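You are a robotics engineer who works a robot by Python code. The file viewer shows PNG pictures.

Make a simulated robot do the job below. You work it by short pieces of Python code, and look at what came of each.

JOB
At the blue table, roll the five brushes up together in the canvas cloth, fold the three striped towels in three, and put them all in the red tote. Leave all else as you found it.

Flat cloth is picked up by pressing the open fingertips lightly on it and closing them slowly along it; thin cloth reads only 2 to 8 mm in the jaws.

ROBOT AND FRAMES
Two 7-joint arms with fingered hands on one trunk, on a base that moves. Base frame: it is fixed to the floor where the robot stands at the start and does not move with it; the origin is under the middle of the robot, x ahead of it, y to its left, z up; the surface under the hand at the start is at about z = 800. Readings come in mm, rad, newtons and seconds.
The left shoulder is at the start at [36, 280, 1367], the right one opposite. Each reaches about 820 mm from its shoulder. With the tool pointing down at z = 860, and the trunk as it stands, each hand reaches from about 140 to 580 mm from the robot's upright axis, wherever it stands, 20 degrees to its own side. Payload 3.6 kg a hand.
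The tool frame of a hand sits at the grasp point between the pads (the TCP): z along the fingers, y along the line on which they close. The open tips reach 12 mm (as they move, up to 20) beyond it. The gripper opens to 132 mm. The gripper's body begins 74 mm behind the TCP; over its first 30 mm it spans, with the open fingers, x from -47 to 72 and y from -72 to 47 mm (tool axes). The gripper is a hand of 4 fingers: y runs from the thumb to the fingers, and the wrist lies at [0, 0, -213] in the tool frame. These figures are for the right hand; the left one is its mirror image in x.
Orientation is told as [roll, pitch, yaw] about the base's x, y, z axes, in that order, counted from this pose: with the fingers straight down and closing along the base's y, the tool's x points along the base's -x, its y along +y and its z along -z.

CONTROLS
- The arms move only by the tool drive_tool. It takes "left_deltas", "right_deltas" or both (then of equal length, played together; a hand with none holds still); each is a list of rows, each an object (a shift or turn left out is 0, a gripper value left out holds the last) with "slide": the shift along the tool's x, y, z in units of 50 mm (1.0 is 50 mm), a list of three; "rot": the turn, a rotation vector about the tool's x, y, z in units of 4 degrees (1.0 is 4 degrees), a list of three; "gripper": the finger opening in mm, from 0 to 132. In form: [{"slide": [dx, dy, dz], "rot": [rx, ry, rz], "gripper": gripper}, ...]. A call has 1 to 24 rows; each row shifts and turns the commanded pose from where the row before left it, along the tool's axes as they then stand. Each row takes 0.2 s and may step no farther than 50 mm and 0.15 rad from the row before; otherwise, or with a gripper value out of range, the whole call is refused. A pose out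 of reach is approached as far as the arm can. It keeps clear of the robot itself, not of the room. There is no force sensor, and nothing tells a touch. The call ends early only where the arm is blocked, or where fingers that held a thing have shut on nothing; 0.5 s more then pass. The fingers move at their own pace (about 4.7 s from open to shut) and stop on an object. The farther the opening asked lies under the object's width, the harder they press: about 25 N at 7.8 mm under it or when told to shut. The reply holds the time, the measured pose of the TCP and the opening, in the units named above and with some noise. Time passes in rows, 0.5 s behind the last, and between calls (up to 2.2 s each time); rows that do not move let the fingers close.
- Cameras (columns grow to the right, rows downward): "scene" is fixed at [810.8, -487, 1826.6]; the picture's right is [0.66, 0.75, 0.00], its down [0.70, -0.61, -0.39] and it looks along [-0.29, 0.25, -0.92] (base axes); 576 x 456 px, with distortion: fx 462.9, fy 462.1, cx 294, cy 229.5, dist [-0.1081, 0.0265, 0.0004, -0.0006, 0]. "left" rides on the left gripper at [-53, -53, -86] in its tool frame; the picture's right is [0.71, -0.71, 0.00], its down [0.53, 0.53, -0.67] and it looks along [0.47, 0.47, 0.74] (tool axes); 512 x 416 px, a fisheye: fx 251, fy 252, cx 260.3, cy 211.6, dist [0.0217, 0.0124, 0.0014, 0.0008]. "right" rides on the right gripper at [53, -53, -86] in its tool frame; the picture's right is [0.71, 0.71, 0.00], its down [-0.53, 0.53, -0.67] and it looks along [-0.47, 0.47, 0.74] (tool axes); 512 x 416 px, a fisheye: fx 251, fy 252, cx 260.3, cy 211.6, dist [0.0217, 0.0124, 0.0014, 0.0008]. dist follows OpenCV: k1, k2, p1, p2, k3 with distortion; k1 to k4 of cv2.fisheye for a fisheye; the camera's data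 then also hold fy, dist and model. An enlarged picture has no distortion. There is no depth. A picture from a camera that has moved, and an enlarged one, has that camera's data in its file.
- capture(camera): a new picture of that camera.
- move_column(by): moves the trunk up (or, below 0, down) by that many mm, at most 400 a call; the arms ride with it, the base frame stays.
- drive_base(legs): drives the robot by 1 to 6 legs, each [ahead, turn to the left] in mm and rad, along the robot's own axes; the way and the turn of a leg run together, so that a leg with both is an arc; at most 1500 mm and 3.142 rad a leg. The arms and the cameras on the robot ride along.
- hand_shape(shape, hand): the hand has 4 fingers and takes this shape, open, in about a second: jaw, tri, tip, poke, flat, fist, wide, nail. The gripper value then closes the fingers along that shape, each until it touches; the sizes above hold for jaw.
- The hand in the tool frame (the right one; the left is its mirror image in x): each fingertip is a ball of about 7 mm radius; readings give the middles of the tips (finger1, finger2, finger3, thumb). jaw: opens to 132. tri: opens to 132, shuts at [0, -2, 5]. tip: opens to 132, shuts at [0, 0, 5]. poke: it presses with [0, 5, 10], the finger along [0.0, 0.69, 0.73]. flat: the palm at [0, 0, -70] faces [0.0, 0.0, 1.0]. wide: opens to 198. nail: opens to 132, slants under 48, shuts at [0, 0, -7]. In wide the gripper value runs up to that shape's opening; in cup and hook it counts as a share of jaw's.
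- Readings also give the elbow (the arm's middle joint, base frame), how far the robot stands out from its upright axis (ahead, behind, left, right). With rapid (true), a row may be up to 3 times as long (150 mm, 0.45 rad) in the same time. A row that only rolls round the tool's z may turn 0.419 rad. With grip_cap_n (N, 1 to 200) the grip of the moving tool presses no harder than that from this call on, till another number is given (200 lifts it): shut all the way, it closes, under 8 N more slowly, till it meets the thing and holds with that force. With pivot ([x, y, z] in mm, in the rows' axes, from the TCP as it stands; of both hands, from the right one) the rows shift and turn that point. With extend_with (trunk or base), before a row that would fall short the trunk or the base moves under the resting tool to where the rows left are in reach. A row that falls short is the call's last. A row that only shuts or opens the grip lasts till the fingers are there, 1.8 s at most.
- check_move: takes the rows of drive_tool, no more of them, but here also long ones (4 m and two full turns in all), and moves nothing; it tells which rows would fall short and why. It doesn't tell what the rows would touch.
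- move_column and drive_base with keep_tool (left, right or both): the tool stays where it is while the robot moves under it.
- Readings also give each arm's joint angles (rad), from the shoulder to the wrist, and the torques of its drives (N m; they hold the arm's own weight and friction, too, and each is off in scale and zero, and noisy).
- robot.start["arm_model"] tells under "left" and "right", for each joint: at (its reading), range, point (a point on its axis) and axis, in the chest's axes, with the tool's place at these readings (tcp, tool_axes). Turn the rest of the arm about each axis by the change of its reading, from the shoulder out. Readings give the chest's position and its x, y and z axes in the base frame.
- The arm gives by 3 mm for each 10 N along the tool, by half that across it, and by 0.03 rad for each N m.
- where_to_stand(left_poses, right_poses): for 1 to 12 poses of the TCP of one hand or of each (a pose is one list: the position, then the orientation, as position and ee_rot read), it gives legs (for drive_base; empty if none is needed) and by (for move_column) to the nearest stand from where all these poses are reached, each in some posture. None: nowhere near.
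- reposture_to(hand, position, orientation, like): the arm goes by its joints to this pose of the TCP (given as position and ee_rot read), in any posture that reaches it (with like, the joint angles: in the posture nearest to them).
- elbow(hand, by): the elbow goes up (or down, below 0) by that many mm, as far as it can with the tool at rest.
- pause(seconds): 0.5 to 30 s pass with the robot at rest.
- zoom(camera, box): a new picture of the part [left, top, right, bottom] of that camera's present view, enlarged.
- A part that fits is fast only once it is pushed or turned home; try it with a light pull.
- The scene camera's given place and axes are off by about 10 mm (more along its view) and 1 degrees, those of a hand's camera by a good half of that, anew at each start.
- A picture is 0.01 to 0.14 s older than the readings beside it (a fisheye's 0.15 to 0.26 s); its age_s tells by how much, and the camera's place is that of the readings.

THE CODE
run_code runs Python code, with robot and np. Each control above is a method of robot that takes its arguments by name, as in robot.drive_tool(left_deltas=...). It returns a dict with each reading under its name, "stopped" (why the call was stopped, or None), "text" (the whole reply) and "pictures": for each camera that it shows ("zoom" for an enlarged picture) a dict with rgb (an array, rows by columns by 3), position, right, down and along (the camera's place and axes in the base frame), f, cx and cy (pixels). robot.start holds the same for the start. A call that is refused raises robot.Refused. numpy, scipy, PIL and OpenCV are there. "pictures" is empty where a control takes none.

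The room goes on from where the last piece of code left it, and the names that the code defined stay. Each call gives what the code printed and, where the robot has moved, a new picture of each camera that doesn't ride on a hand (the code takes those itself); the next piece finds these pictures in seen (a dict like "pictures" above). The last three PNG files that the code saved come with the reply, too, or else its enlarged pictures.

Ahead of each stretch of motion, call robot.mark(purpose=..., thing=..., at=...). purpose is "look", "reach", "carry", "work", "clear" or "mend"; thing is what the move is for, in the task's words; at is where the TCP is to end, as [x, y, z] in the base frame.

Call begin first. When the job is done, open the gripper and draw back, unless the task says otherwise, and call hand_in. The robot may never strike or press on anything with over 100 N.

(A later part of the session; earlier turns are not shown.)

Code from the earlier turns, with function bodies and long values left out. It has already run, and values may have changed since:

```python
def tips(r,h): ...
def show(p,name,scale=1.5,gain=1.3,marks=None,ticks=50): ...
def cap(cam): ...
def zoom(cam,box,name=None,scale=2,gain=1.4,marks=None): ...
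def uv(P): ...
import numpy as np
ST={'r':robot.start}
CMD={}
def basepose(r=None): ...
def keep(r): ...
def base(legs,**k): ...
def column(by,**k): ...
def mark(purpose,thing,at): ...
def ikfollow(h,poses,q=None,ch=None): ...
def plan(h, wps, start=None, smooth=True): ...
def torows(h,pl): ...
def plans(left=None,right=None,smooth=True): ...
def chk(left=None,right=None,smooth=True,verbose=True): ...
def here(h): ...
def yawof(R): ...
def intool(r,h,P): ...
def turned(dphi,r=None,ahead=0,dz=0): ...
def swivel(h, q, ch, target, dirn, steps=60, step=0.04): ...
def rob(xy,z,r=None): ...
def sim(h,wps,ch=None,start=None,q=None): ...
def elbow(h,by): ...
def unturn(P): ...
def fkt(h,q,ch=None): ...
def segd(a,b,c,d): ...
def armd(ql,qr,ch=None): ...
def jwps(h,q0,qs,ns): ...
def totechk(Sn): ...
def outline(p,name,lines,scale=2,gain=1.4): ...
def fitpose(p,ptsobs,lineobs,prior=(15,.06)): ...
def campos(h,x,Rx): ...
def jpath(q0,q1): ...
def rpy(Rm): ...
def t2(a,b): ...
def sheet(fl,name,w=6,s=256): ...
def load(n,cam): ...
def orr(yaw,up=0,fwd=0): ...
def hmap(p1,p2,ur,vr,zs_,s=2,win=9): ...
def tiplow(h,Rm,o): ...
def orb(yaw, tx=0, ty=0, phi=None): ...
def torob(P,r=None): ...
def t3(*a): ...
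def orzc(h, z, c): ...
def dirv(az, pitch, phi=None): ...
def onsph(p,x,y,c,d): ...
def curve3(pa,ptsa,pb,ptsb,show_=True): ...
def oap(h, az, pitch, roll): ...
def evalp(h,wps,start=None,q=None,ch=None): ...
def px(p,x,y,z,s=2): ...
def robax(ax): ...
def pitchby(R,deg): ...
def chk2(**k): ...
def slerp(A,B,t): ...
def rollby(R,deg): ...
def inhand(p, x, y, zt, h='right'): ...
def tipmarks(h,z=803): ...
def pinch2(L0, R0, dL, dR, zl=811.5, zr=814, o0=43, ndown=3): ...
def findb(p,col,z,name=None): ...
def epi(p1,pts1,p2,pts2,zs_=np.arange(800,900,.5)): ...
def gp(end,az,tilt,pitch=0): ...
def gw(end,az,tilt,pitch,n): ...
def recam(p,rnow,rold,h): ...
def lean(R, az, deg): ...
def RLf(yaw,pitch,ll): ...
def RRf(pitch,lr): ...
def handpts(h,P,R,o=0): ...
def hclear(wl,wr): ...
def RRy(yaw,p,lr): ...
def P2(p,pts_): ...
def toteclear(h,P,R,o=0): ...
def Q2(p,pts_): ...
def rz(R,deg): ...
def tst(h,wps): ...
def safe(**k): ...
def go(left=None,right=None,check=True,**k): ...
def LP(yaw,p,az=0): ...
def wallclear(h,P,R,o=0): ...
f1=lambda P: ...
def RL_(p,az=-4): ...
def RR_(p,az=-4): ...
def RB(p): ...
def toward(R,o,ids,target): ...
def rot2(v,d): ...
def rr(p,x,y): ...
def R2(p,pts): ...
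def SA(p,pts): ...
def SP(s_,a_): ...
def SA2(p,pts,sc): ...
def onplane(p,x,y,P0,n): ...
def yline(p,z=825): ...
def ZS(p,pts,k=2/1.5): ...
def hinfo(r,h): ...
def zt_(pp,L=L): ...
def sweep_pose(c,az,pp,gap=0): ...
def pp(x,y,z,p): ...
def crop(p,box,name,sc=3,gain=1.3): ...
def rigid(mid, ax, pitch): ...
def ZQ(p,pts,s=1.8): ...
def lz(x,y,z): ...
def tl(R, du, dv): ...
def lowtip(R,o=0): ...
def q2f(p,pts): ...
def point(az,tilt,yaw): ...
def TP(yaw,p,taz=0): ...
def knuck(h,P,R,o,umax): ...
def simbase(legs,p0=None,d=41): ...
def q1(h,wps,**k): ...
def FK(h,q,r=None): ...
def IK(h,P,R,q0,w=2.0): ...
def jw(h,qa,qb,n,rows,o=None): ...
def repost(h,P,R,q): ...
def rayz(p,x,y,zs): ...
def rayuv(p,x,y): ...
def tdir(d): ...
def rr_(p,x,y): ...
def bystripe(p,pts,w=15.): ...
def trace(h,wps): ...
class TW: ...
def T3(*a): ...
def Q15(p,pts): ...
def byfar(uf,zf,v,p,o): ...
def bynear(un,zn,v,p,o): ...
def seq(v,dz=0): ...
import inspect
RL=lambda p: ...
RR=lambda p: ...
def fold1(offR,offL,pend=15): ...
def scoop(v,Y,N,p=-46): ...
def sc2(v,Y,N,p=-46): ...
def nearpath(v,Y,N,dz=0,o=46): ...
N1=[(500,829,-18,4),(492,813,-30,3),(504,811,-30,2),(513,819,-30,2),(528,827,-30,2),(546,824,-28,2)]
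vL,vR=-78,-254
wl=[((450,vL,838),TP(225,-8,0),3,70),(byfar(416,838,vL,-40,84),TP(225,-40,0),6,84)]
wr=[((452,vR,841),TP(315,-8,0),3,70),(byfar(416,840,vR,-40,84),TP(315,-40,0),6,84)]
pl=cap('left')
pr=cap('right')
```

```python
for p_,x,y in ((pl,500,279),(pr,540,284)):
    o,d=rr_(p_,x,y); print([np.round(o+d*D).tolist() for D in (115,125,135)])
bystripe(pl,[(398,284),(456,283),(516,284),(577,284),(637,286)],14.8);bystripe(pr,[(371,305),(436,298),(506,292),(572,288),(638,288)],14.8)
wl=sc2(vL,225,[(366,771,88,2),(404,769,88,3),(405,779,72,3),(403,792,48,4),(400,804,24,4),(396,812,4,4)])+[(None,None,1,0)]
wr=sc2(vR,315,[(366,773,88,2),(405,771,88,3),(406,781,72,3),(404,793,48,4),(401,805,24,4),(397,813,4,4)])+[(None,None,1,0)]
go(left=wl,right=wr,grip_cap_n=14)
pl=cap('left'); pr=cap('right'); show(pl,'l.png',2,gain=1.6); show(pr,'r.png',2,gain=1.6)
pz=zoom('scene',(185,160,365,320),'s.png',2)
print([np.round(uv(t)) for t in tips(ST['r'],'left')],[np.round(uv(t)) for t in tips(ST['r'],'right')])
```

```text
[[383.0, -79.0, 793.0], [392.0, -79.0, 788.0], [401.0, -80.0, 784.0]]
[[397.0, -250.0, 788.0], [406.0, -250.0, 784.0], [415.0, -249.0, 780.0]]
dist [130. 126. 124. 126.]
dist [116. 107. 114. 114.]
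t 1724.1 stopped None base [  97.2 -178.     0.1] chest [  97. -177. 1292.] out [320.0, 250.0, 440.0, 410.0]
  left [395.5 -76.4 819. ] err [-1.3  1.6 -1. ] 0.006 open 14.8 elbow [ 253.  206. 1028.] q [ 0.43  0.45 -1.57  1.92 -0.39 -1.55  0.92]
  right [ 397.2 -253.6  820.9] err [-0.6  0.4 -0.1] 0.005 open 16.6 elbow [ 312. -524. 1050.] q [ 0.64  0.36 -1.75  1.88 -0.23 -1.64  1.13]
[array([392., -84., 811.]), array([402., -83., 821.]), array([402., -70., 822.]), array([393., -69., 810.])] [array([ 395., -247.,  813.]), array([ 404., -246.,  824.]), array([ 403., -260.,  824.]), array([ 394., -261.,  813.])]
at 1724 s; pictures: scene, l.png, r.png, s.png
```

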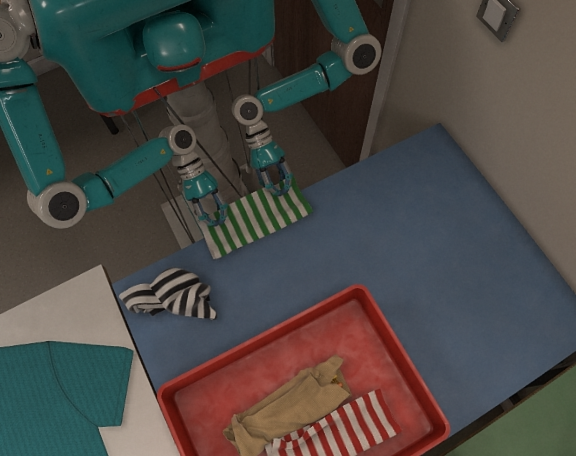

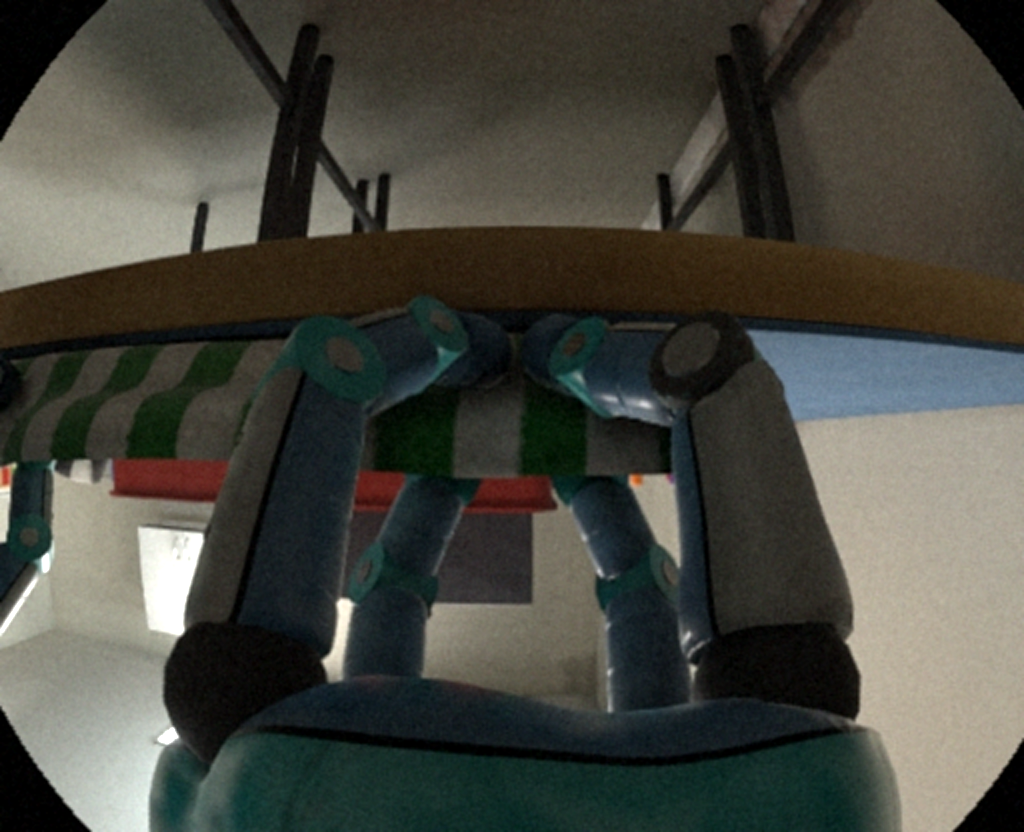

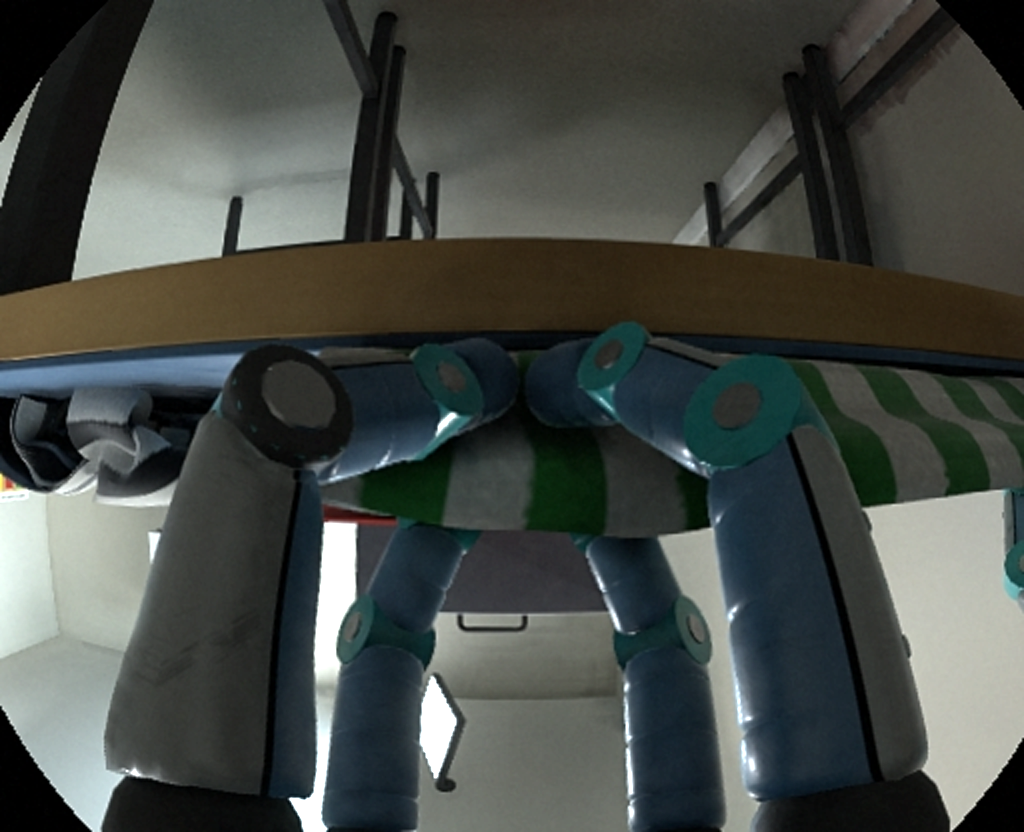

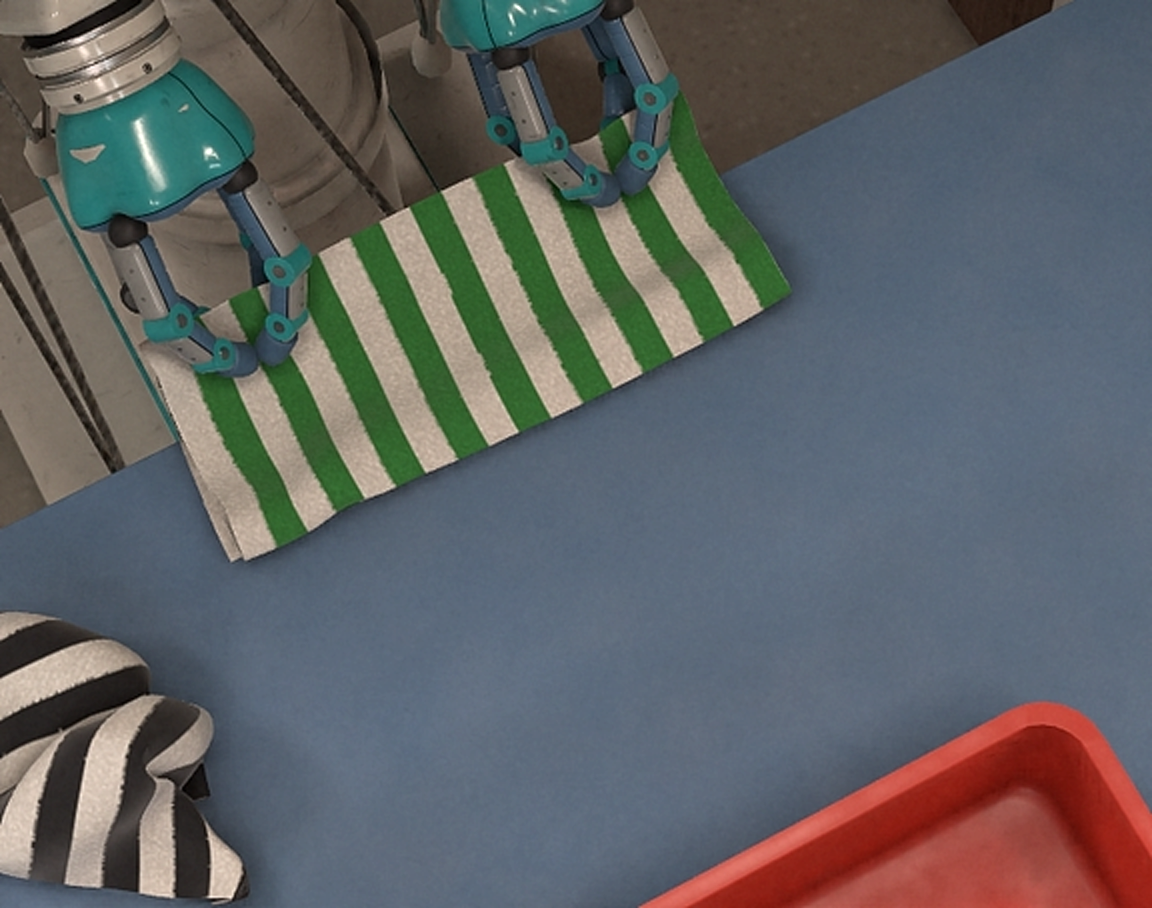

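```python
# near right leg in right picture
for x,y in ((60,270),(105,100),(150,10),(20,270),(60,100),(95,5)):
    o,d=rr_(pr,x,y); print((x,y),[np.round(o+d*(u_-o[0])/d[0]).tolist() for u_ in (440,470)])
print(basepose())
ps=cap('scene'); show(ps,'s.png',2)
print(robot.start.keys())
```

```text
(60, 270) [[440.0, -433.0, 760.0], [470.0, -471.0, 746.0]]
(105, 100) [[440.0, -431.0, 682.0], [470.0, -469.0, 651.0]]
(150, 10) [[440.0, -424.0, 631.0], [470.0, -460.0, 589.0]]
(20, 270) [[440.0, -462.0, 756.0], [470.0, -507.0, 741.0]]
(60, 100) [[440.0, -466.0, 671.0], [470.0, -512.0, 638.0]]
(95, 5) [[440.0, -469.0, 609.0], [470.0, -516.0, 562.0]]
(np.float64(97.18628638097452), np.float64(-177.98259954129), np.float64(0.13870318420038313))
dict_keys(['stopped', 'text', 'time', 'left_position', 'left_ee_rot', 'left_opening', 'left_shape', 'left_fingertips', 'left_joint angles', 'left_joint torques', 'left_elbow', 'right_position', 'right_ee_rot', 'right_opening', 'right_shape', 'right_fingertips', 'right_joint angles', 'right_joint torques', 'right_elbow', 'trunk travel left (down, up)', 'robot x, y, heading', 'stands out', 'chest position', 'chest axes', 'pictures', 'arm_model'])
at 1724 s; pictures: s.png
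```

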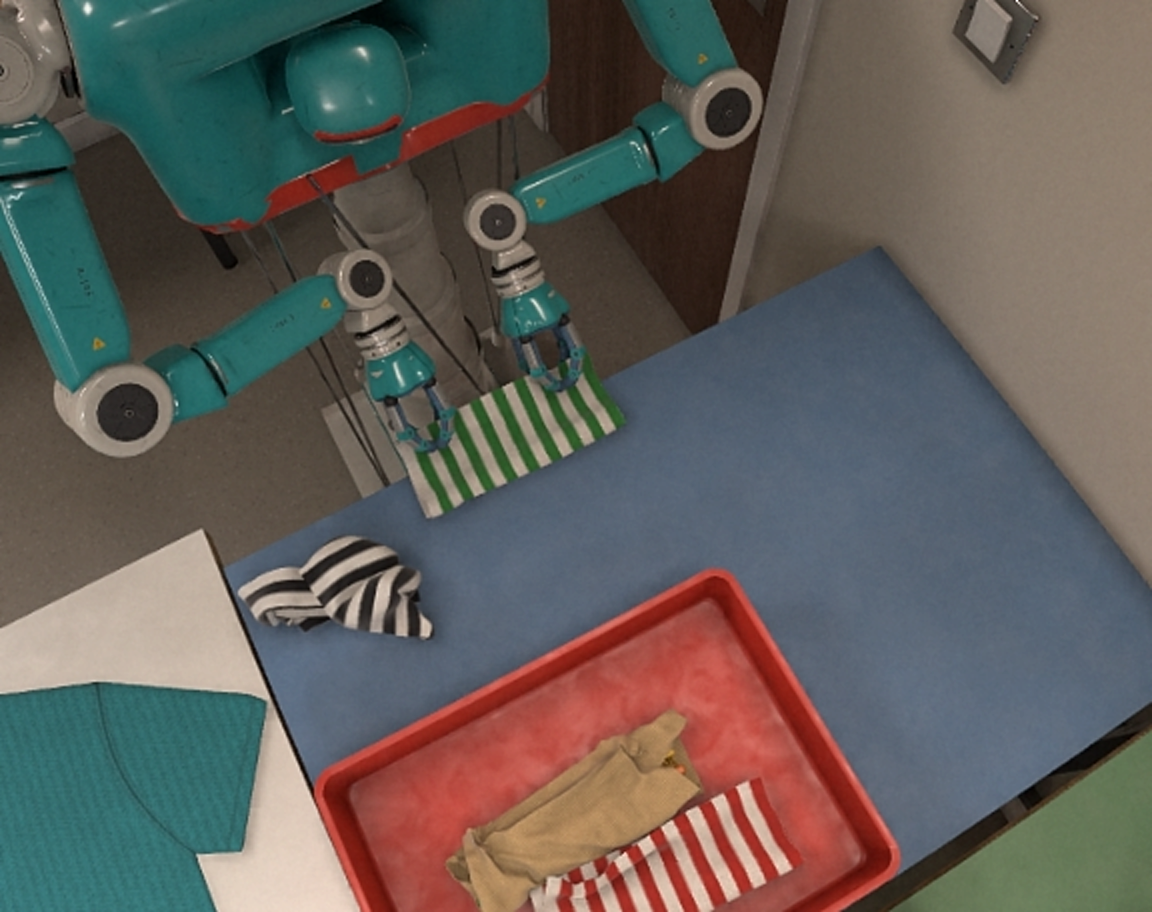

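```python
for z in (100,150,200,250,300):
    print(z,Q2(pz,[(0,380,z),(47,500,z),(550,148,z),(597,228,z)]))
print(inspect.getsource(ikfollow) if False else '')
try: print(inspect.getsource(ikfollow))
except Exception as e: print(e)
pt=zoom('scene',(200,330,440,456),'s.png',2)
print(Q2(pt,[(0,0,812)]))
```

```text
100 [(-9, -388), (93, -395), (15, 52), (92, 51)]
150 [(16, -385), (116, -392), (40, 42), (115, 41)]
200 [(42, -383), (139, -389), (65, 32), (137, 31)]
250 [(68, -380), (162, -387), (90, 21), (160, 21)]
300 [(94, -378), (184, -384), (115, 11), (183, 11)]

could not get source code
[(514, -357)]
at 1724 s; pictures: s.png
```

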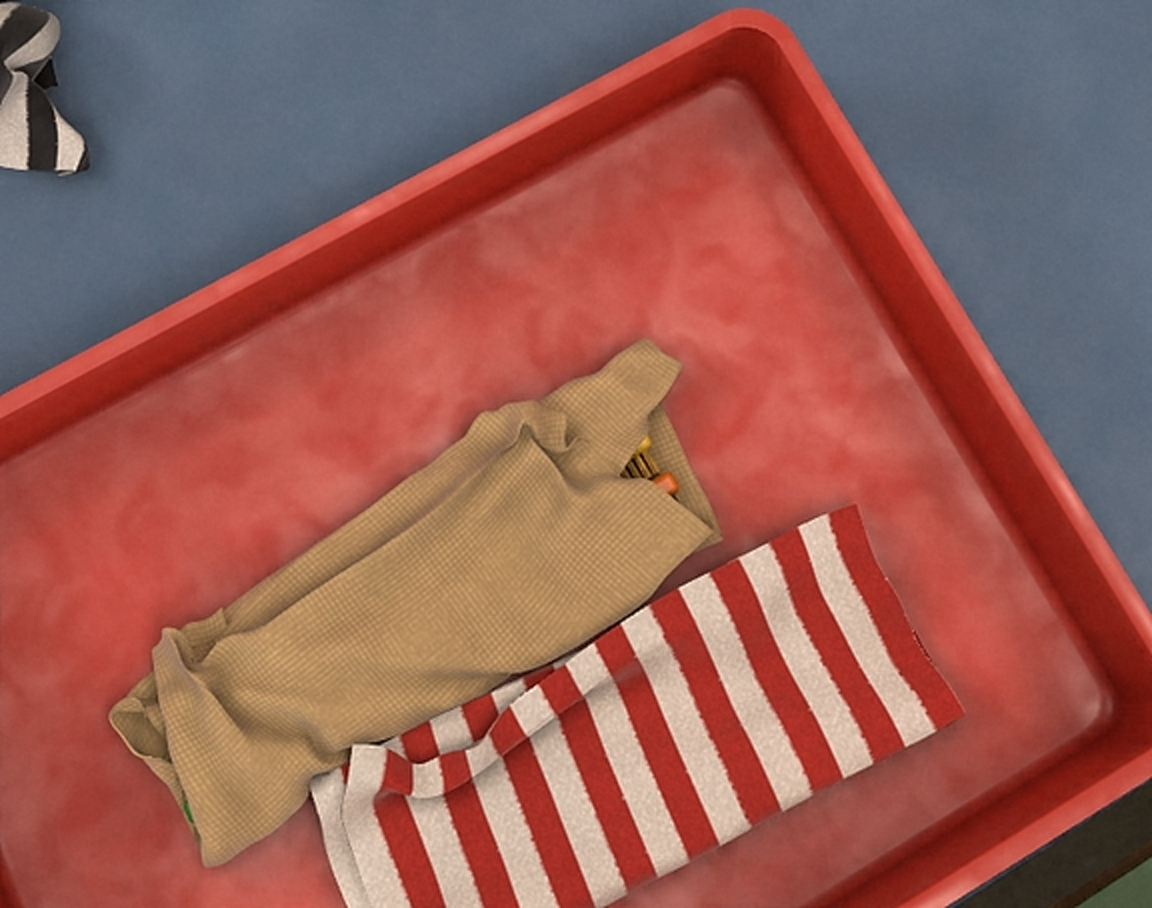

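```python
print(Q2(pt,[(963,712,810),(856,505,812),(312,780,812),(690,858,810),(352,745,835),(540,680,830)]))
wl=[((405,-80,870),TP(225,-46,0),3),((470,-100,950),TP(225,-46,0),4),((620,-140,1000),TP(225,-47,0),6),((757,-168,1003),TP(225,-48,0),6)]
wr=[((406,-256,871),TP(315,-46,0),3),((471,-276,951),TP(315,-46,0),4),((621,-316,1002),TP(315,-47,0),6),((758,-344,1005),TP(315,-48,0),6)]
trace('left',wl);trace('right',wr);tst('left',wl);tst('right',wr)
```

```text
[(1013, -119), (918, -114), (899, -382), (1004, -254), (895, -359), (912, -276)]
left (405, -80, 870) q [ 0.48  0.46 -1.51  2.07 -0.32 -1.66  0.84] elb [ 268.  208. 1037.]
left (470, -100, 950) q [ 0.64  0.42 -1.31  2.13 -0.09 -1.76  0.7 ] elb [ 319.  187. 1064.]
left (620, -140, 1000) q [ 0.9   0.31 -1.09  1.69  0.15 -1.53  0.53] elb [ 383.  136. 1118.]
left (757, -168, 1003) q [ 1.14  0.09 -1.01  0.93  0.26 -1.1   0.37] elb [ 412.   51. 1172.]
vmax 208 err 0.0
right (406, -256, 871) q [ 0.7   0.4  -1.69  2.04 -0.17 -1.74  1.07] elb [ 328. -531. 1066.]
right (471, -276, 951) q [ 0.85  0.54 -1.5   2.19  0.05 -1.75  0.95] elb [ 366. -561. 1118.]
right (621, -316, 1002) q [ 1.02  0.71 -1.3   1.92  0.33 -1.38  0.75] elb [ 393. -593. 1188.]
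right (758, -344, 1005) q [ 1.13  0.62 -1.27  1.36  0.49 -1.    0.5 ] elb [ 416. -559. 1209.]
vmax -526 err 0.0
left q [ 1.14  0.09 -1.01  0.93  0.26 -1.1   0.37] elbow vmax 208 zmin 1031 rob [ 315.  229. 1172.] err 0.0 ['every row is in reach']
right q [ 1.13  0.62 -1.27  1.36  0.49 -1.    0.5 ] elbow vmax -526 zmin 1055 rob [ 318. -382. 1209.] err 0.0 ['every row is in reach']
at 1724 s; pictures: scene
```

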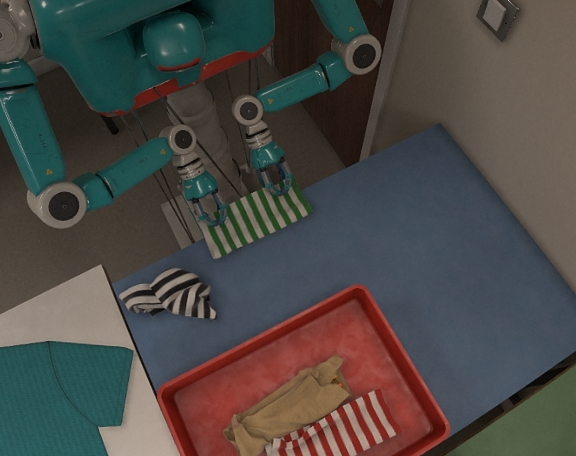

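```python
wl=[((405,-80,870),TP(225,-46,0),3),((470,-99,950),TP(225,-46,-1),4),((622,-136,1000),TP(225,-46,-2),6),((757,-162,1003),TP(225,-46,-3.5),6)]
wr=[((405,-256,871),TP(315,-46,0),3),((467,-275,951),TP(315,-46,-1),4),((616,-312,1002),TP(315,-46,-2),6),((746,-338,1005),TP(315,-46,-3.5),6)]
mark('carry','green striped towel',(952,-161,843))
go(left=wl,right=wr)
pl=cap('left'); pr=cap('right'); show(pl,'l.png',2,gain=1.6); show(pr,'r.png',2,gain=1.6)
```

```text
t 1728.7 stopped None base [  97.2 -178.     0.1] chest [  97. -177. 1292.] out [680.0, 250.0, 350.0, 440.0]
  left [ 756.  -161.2 1002.2] err [-1.   0.8 -0.8] 0.004 open 13.9 elbow [ 415.   67. 1172.] q [ 1.13  0.14 -1.    0.99  0.33 -1.09  0.29]
  right [ 745.8 -338.5 1004.1] err [-0.2 -0.5 -0.9] 0.004 open 11.5 elbow [ 416. -554. 1202.] q [ 1.11  0.6  -1.21  1.4   0.49 -1.12  0.51]
at 1729 s; pictures: scene, l.png, r.png
```

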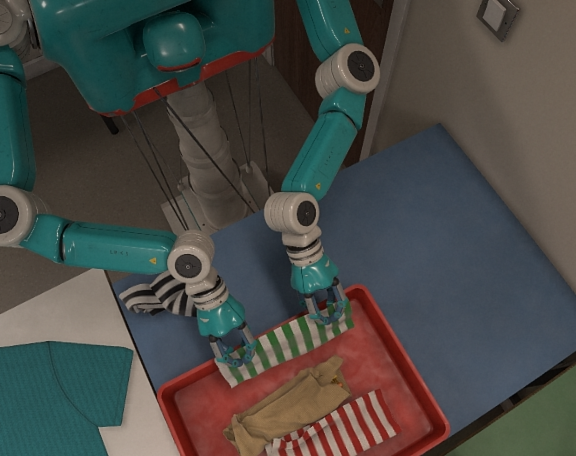

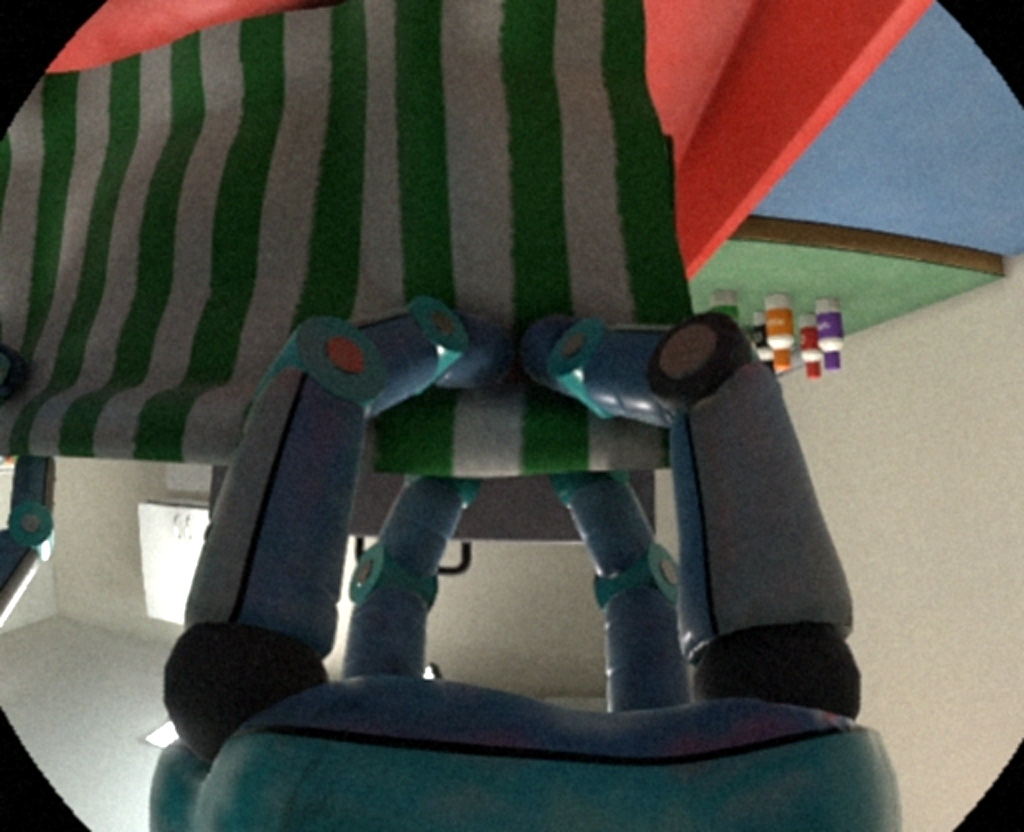

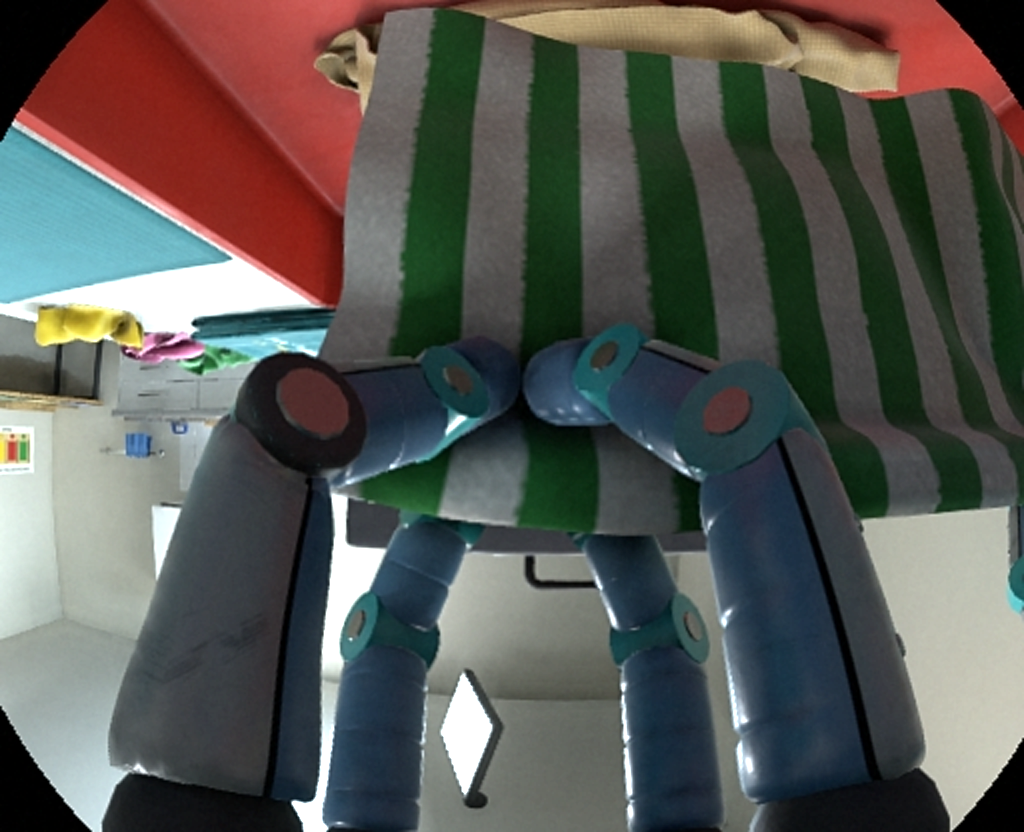

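```python
base([[234,0]])
HD=float(basepose()[2]); print(basepose(),uv(CMD['left'][0]),uv(CMD['right'][0]))
pl=cap('left'); pr=cap('right'); show(pl,'l.png',2,gain=1.6); show(pr,'r.png',2,gain=1.6)
```

```text
t 1733.2 stopped None base [ 329.8 -173.2    0.3] chest [ 333. -176. 1292.] out [680.0, 250.0, 350.0, 440.0]
  left [ 991.2 -159.3 1000.9] err [0. 0. 0.] 0.000 open 13.7 elbow [ 647.   69. 1172.] q [ 1.13  0.14 -1.    0.99  0.33 -1.09  0.29]
  right [ 980.9 -337.  1002.5] err [0. 0. 0.] 0.000 open 11.5 elbow [ 650. -551. 1202.] q [ 1.11  0.6  -1.21  1.4   0.49 -1.12  0.52]
(np.float64(329.79041061749956), np.float64(-173.22325209030402), np.float64(0.3105905227396302)) [ 991.223 -159.265 1000.9  ] [ 980.855 -337.038 1002.5  ]
at 1734 s; pictures: scene, l.png, r.png
```

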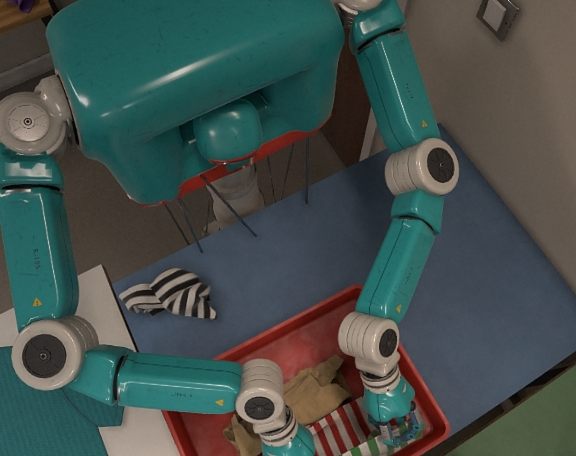

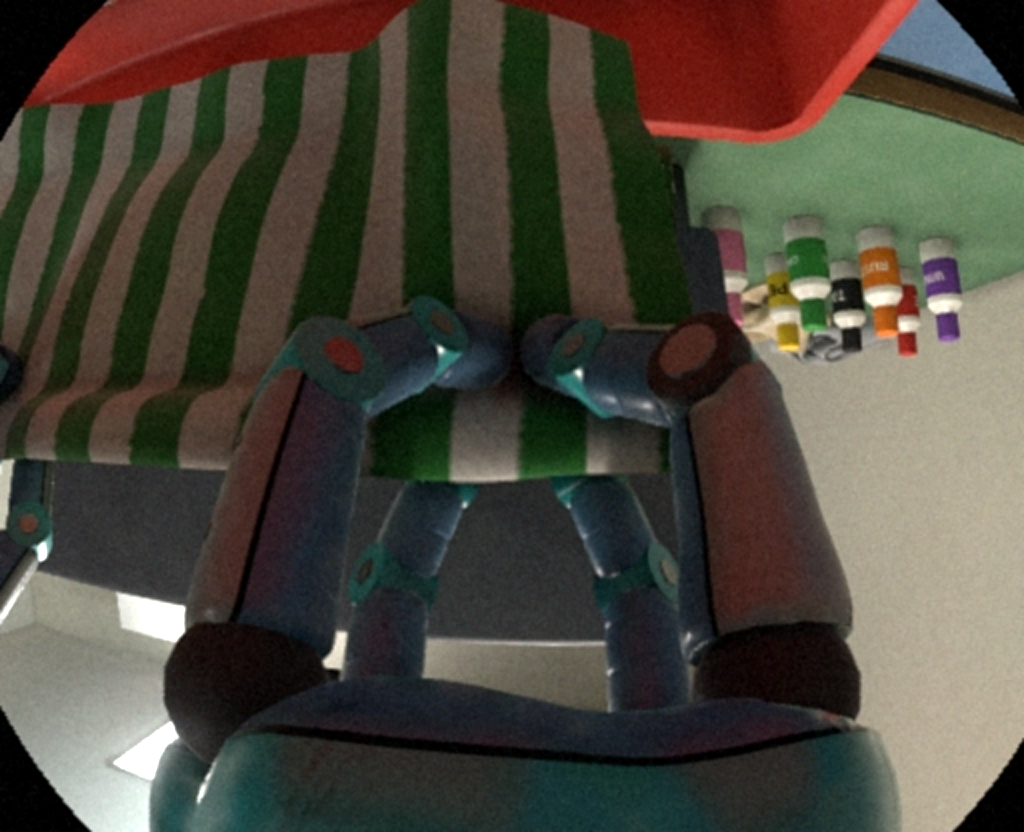

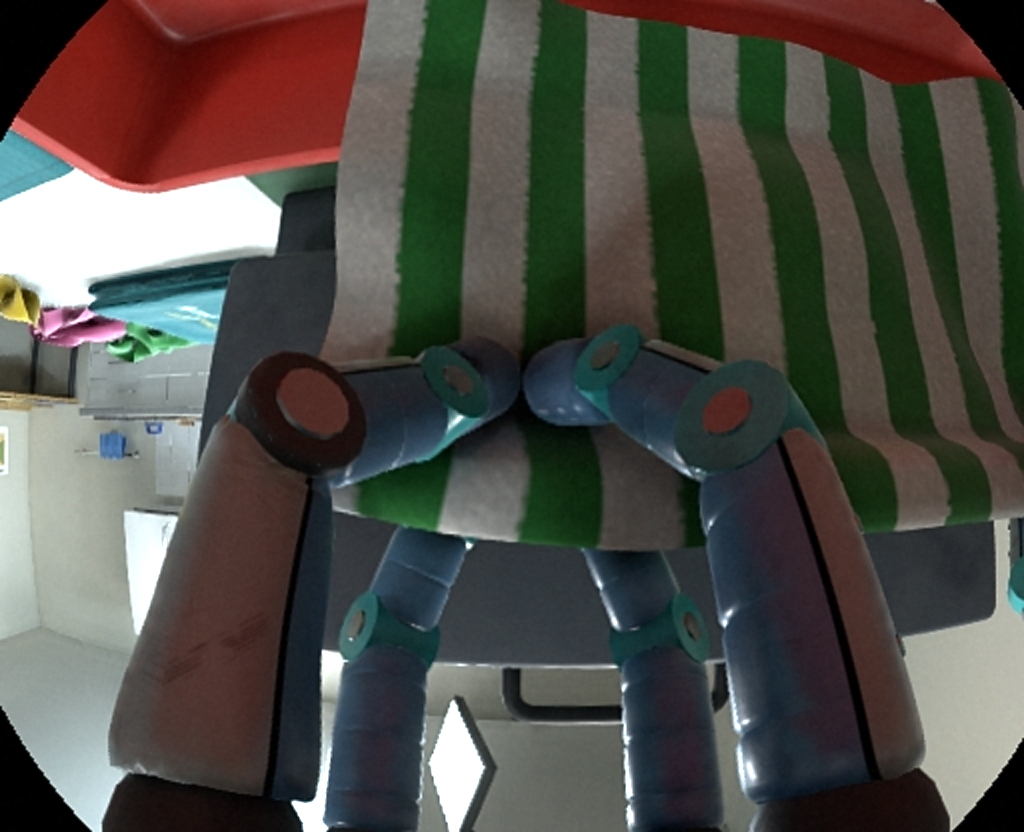

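```python
column(-100)
pl=cap('left'); pr=cap('right'); show(pl,'l.png',2,gain=1.8); show(pr,'r.png',2,gain=1.8)
wl=[((983,-160,878),TP(225,-44,-3.5),3),((963,-161,852),TP(225,-39,-3.5),3),((949,-161,841),TP(225,-34,-3.5),3)]
wr=[((972,-338,880),TP(315,-44,-3.5),3),((952,-338,855),TP(315,-39,-3.5),3),((939,-338,846),TP(315,-34,-3.5),3)]
trace('left',wl);trace('right',wr)
```

```text
t 1737.7 stopped None base [ 329.7 -173.2    0.3] chest [ 334. -175. 1192.] out [680.0, 250.0, 350.0, 440.0]
  left [ 989.6 -160.   902.9] err [0. 0. 0.] 0.000 open 13.7 elbow [ 627.   49. 1036.] q [ 1.01  0.02 -0.68  1.    0.08 -1.14  0.08]
  right [ 979.  -336.6  904.4] err [0. 0. 0.] 0.000 open 11.5 elbow [ 624. -532. 1033.] q [ 0.89  0.45 -0.81  1.4   0.28 -1.24  0.22]
left (983, -160, 878) q [ 0.99  0.01 -0.69  0.95  0.09 -1.11  0.07] elb [ 623.   46. 1030.]
left (963, -161, 852) q [ 0.96 -0.01 -0.69  0.95  0.13 -1.15  0.05] elb [ 617.   44. 1022.]
left (949, -161, 841) q [ 0.96 -0.01 -0.68  0.94  0.19 -1.2   0.02] elb [ 616.   41. 1022.]
vmax 47 err 0.0
right (972, -338, 880) q [ 0.86  0.44 -0.82  1.38  0.28 -1.21  0.22] elb [ 618. -531. 1024.]
right (952, -338, 855) q [ 0.84  0.44 -0.82  1.38  0.33 -1.24  0.2 ] elb [ 612. -533. 1017.]
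right (939, -338, 846) q [ 0.84  0.44 -0.81  1.38  0.41 -1.29  0.17] elb [ 612. -532. 1017.]
vmax -531 err 0.1
at 1738 s; pictures: scene, l.png, r.png
```

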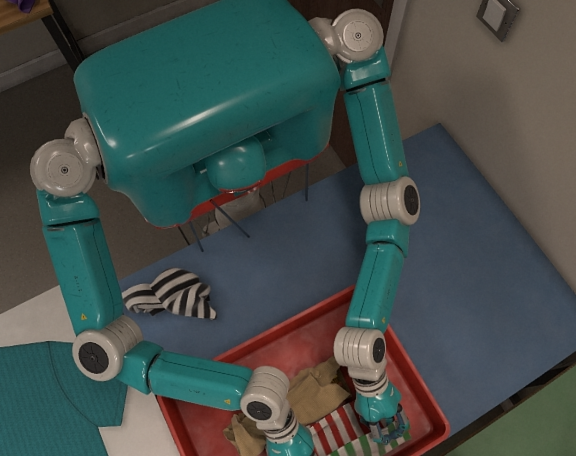

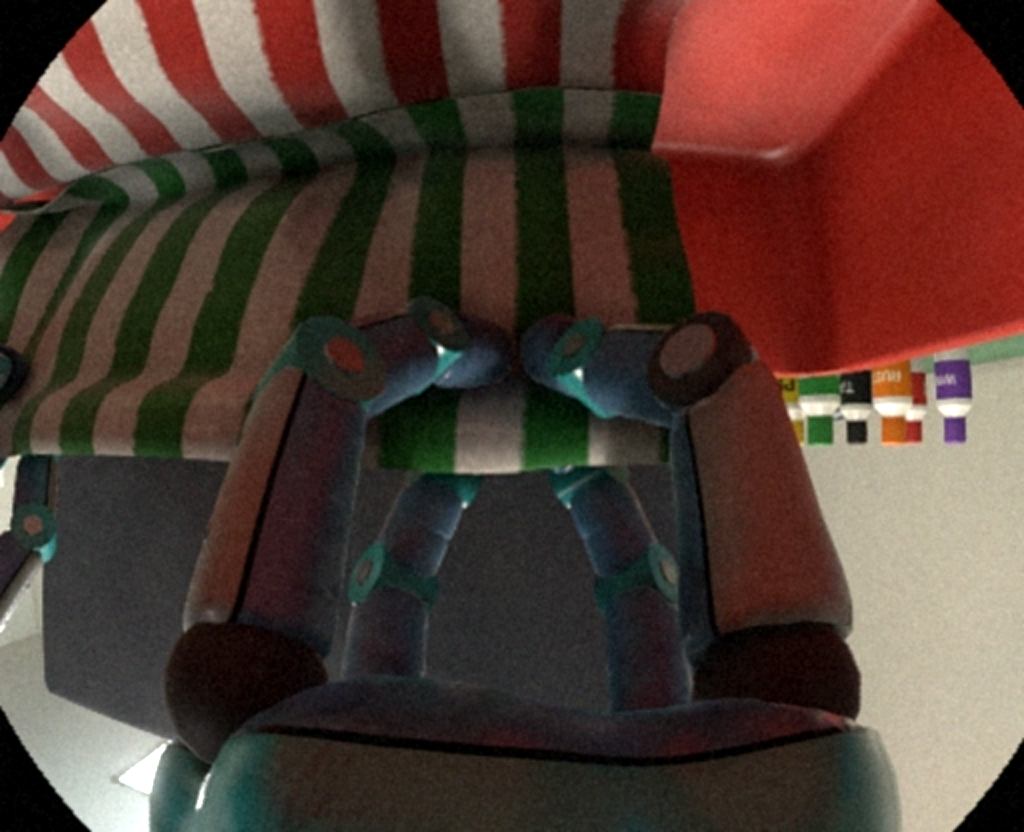

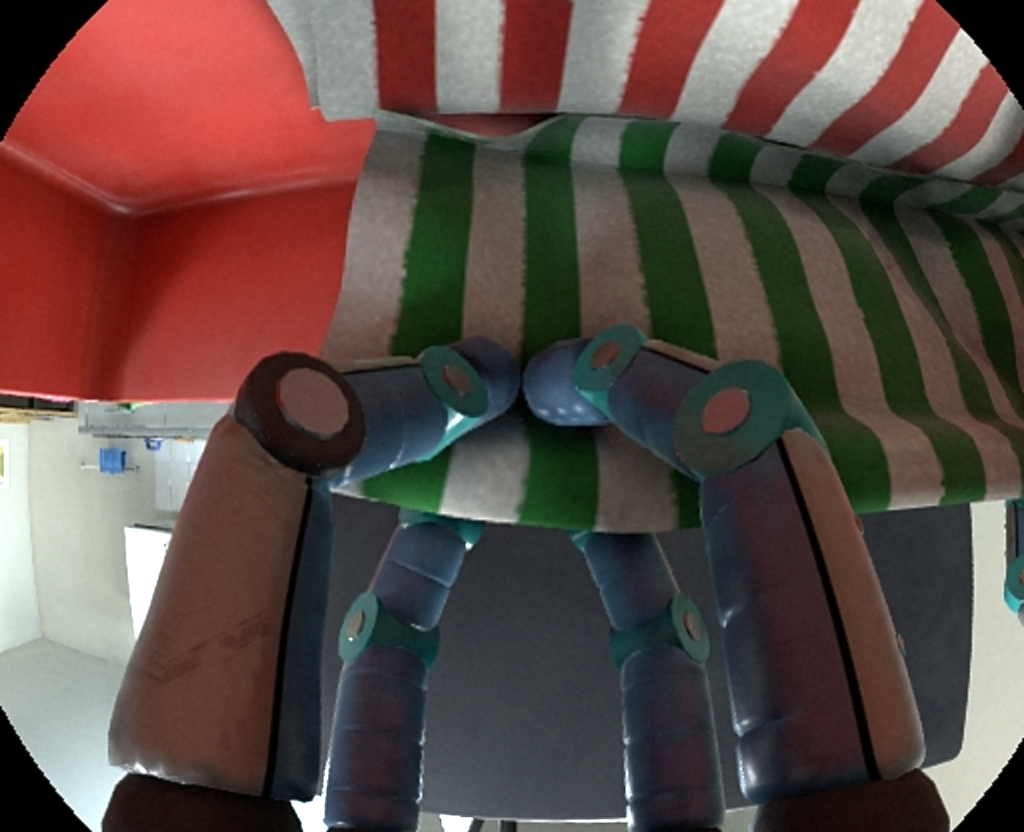

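```python
wl=[((1000,-160,922),TP(225,-50,-3.5),2),((1015,-160,918),TP(225,-53,-3.5),2),((1006,-160,898),TP(225,-53,-3.5),3),((985,-160,880),TP(225,-50,-3.5),2)]
wr=[((990,-337,924),TP(315,-50,-3.5),2),((1006,-337,920),TP(315,-53,-3.5),2),((997,-337,900),TP(315,-53,-3.5),3),((976,-337,882),TP(315,-50,-3.5),2)]
trace('left',wl)
go(left=wl,right=wr)
pl=cap('left'); pr=cap('right'); show(pl,'l.png',2,gain=1.8); show(pr,'r.png',2,gain=1.8)
```

```text
left (1000, -160, 922) q [ 1.02  0.03 -0.69  1.01  0.05 -1.11  0.1 ] elb [ 630.   51. 1039.]
left (1015, -160, 918) q [ 1.04  0.02 -0.7   0.93  0.   -1.01  0.13] elb [ 631.   45. 1043.]
left (1006, -160, 898) q [ 1.    0.02 -0.72  0.94 -0.03 -0.99  0.16] elb [ 624.   47. 1031.]
left (985, -160, 880) q [ 0.94  0.02 -0.73  1.01 -0.02 -1.05  0.15] elb [ 616.   53. 1018.]
vmax 53 err 0.0
t 1741.0 stopped None base [ 329.7 -173.2    0.3] chest [ 334. -176. 1192.] out [670.0, 250.0, 350.0, 440.0]
  left [ 984.3 -159.7  879.9] err [-0.7  0.3 -0.1] 0.005 open 13.7 elbow [ 616.   54. 1016.] q [ 0.94  0.03 -0.72  1.03 -0.02 -1.06  0.14]
  right [ 976.6 -337.6  881. ] err [ 0.6 -0.6 -1. ] 0.002 open 11.5 elbow [ 610. -534. 1014.] q [ 0.83  0.44 -0.83  1.41  0.15 -1.16  0.28]
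at 1741 s; pictures: scene, l.png, r.png
```

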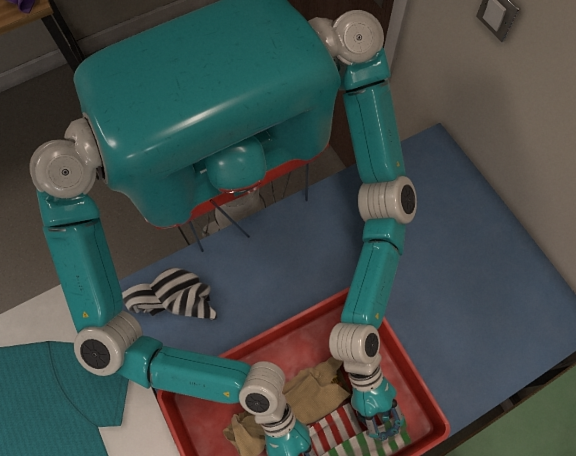

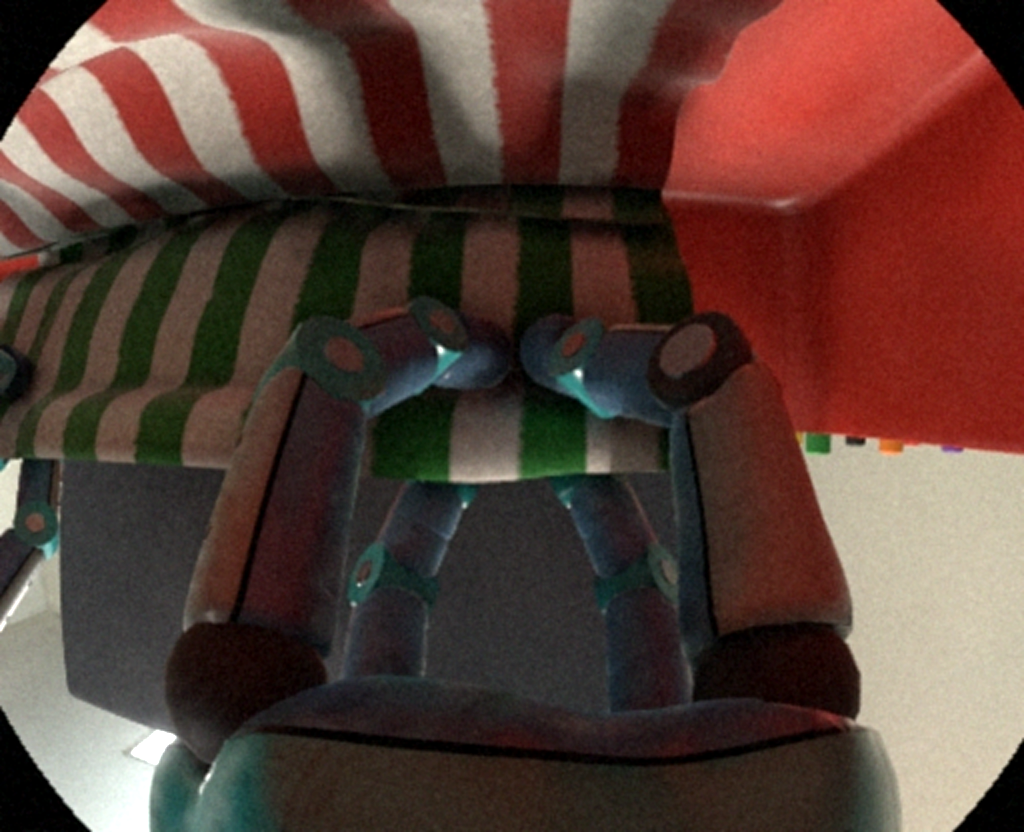

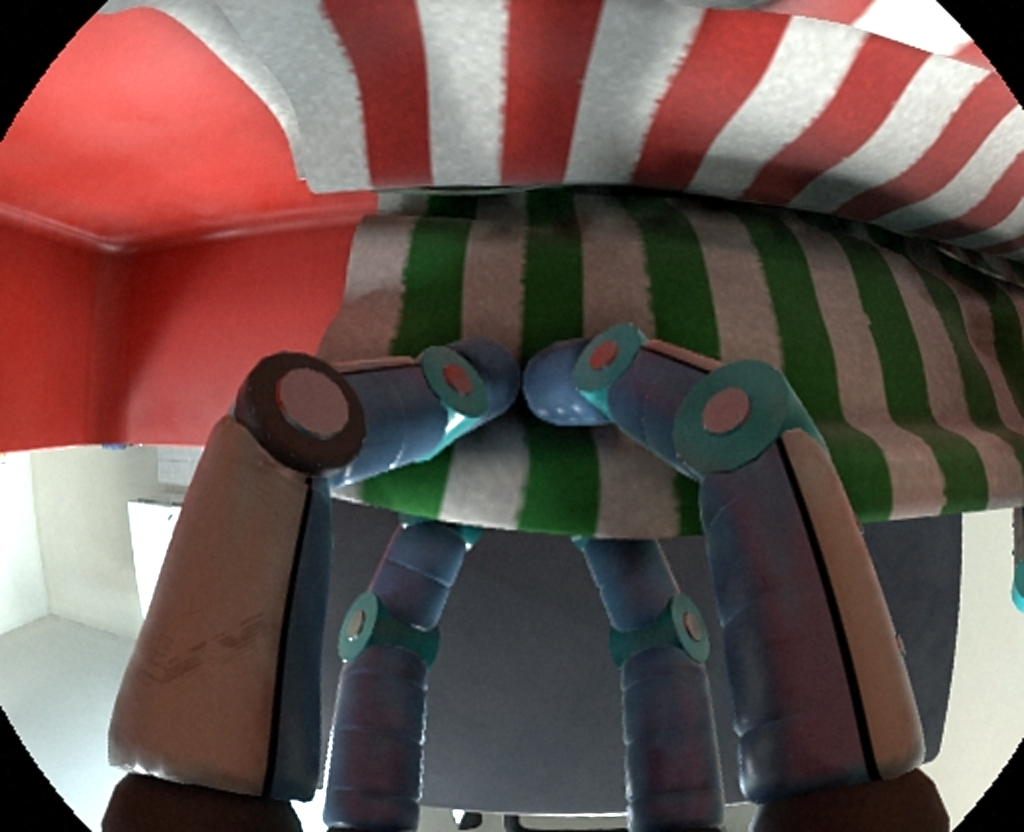

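```python
a=zoom('left',(130,60,360,160),'l.png',2,gain=3); b=zoom('right',(150,70,330,150),'r.png',2,gain=3); c=zoom('scene',(320,390,440,456),'s.png',2,gain=1.8)
```

```text
at 1741 s; pictures: l.png, r.png, s.png
```

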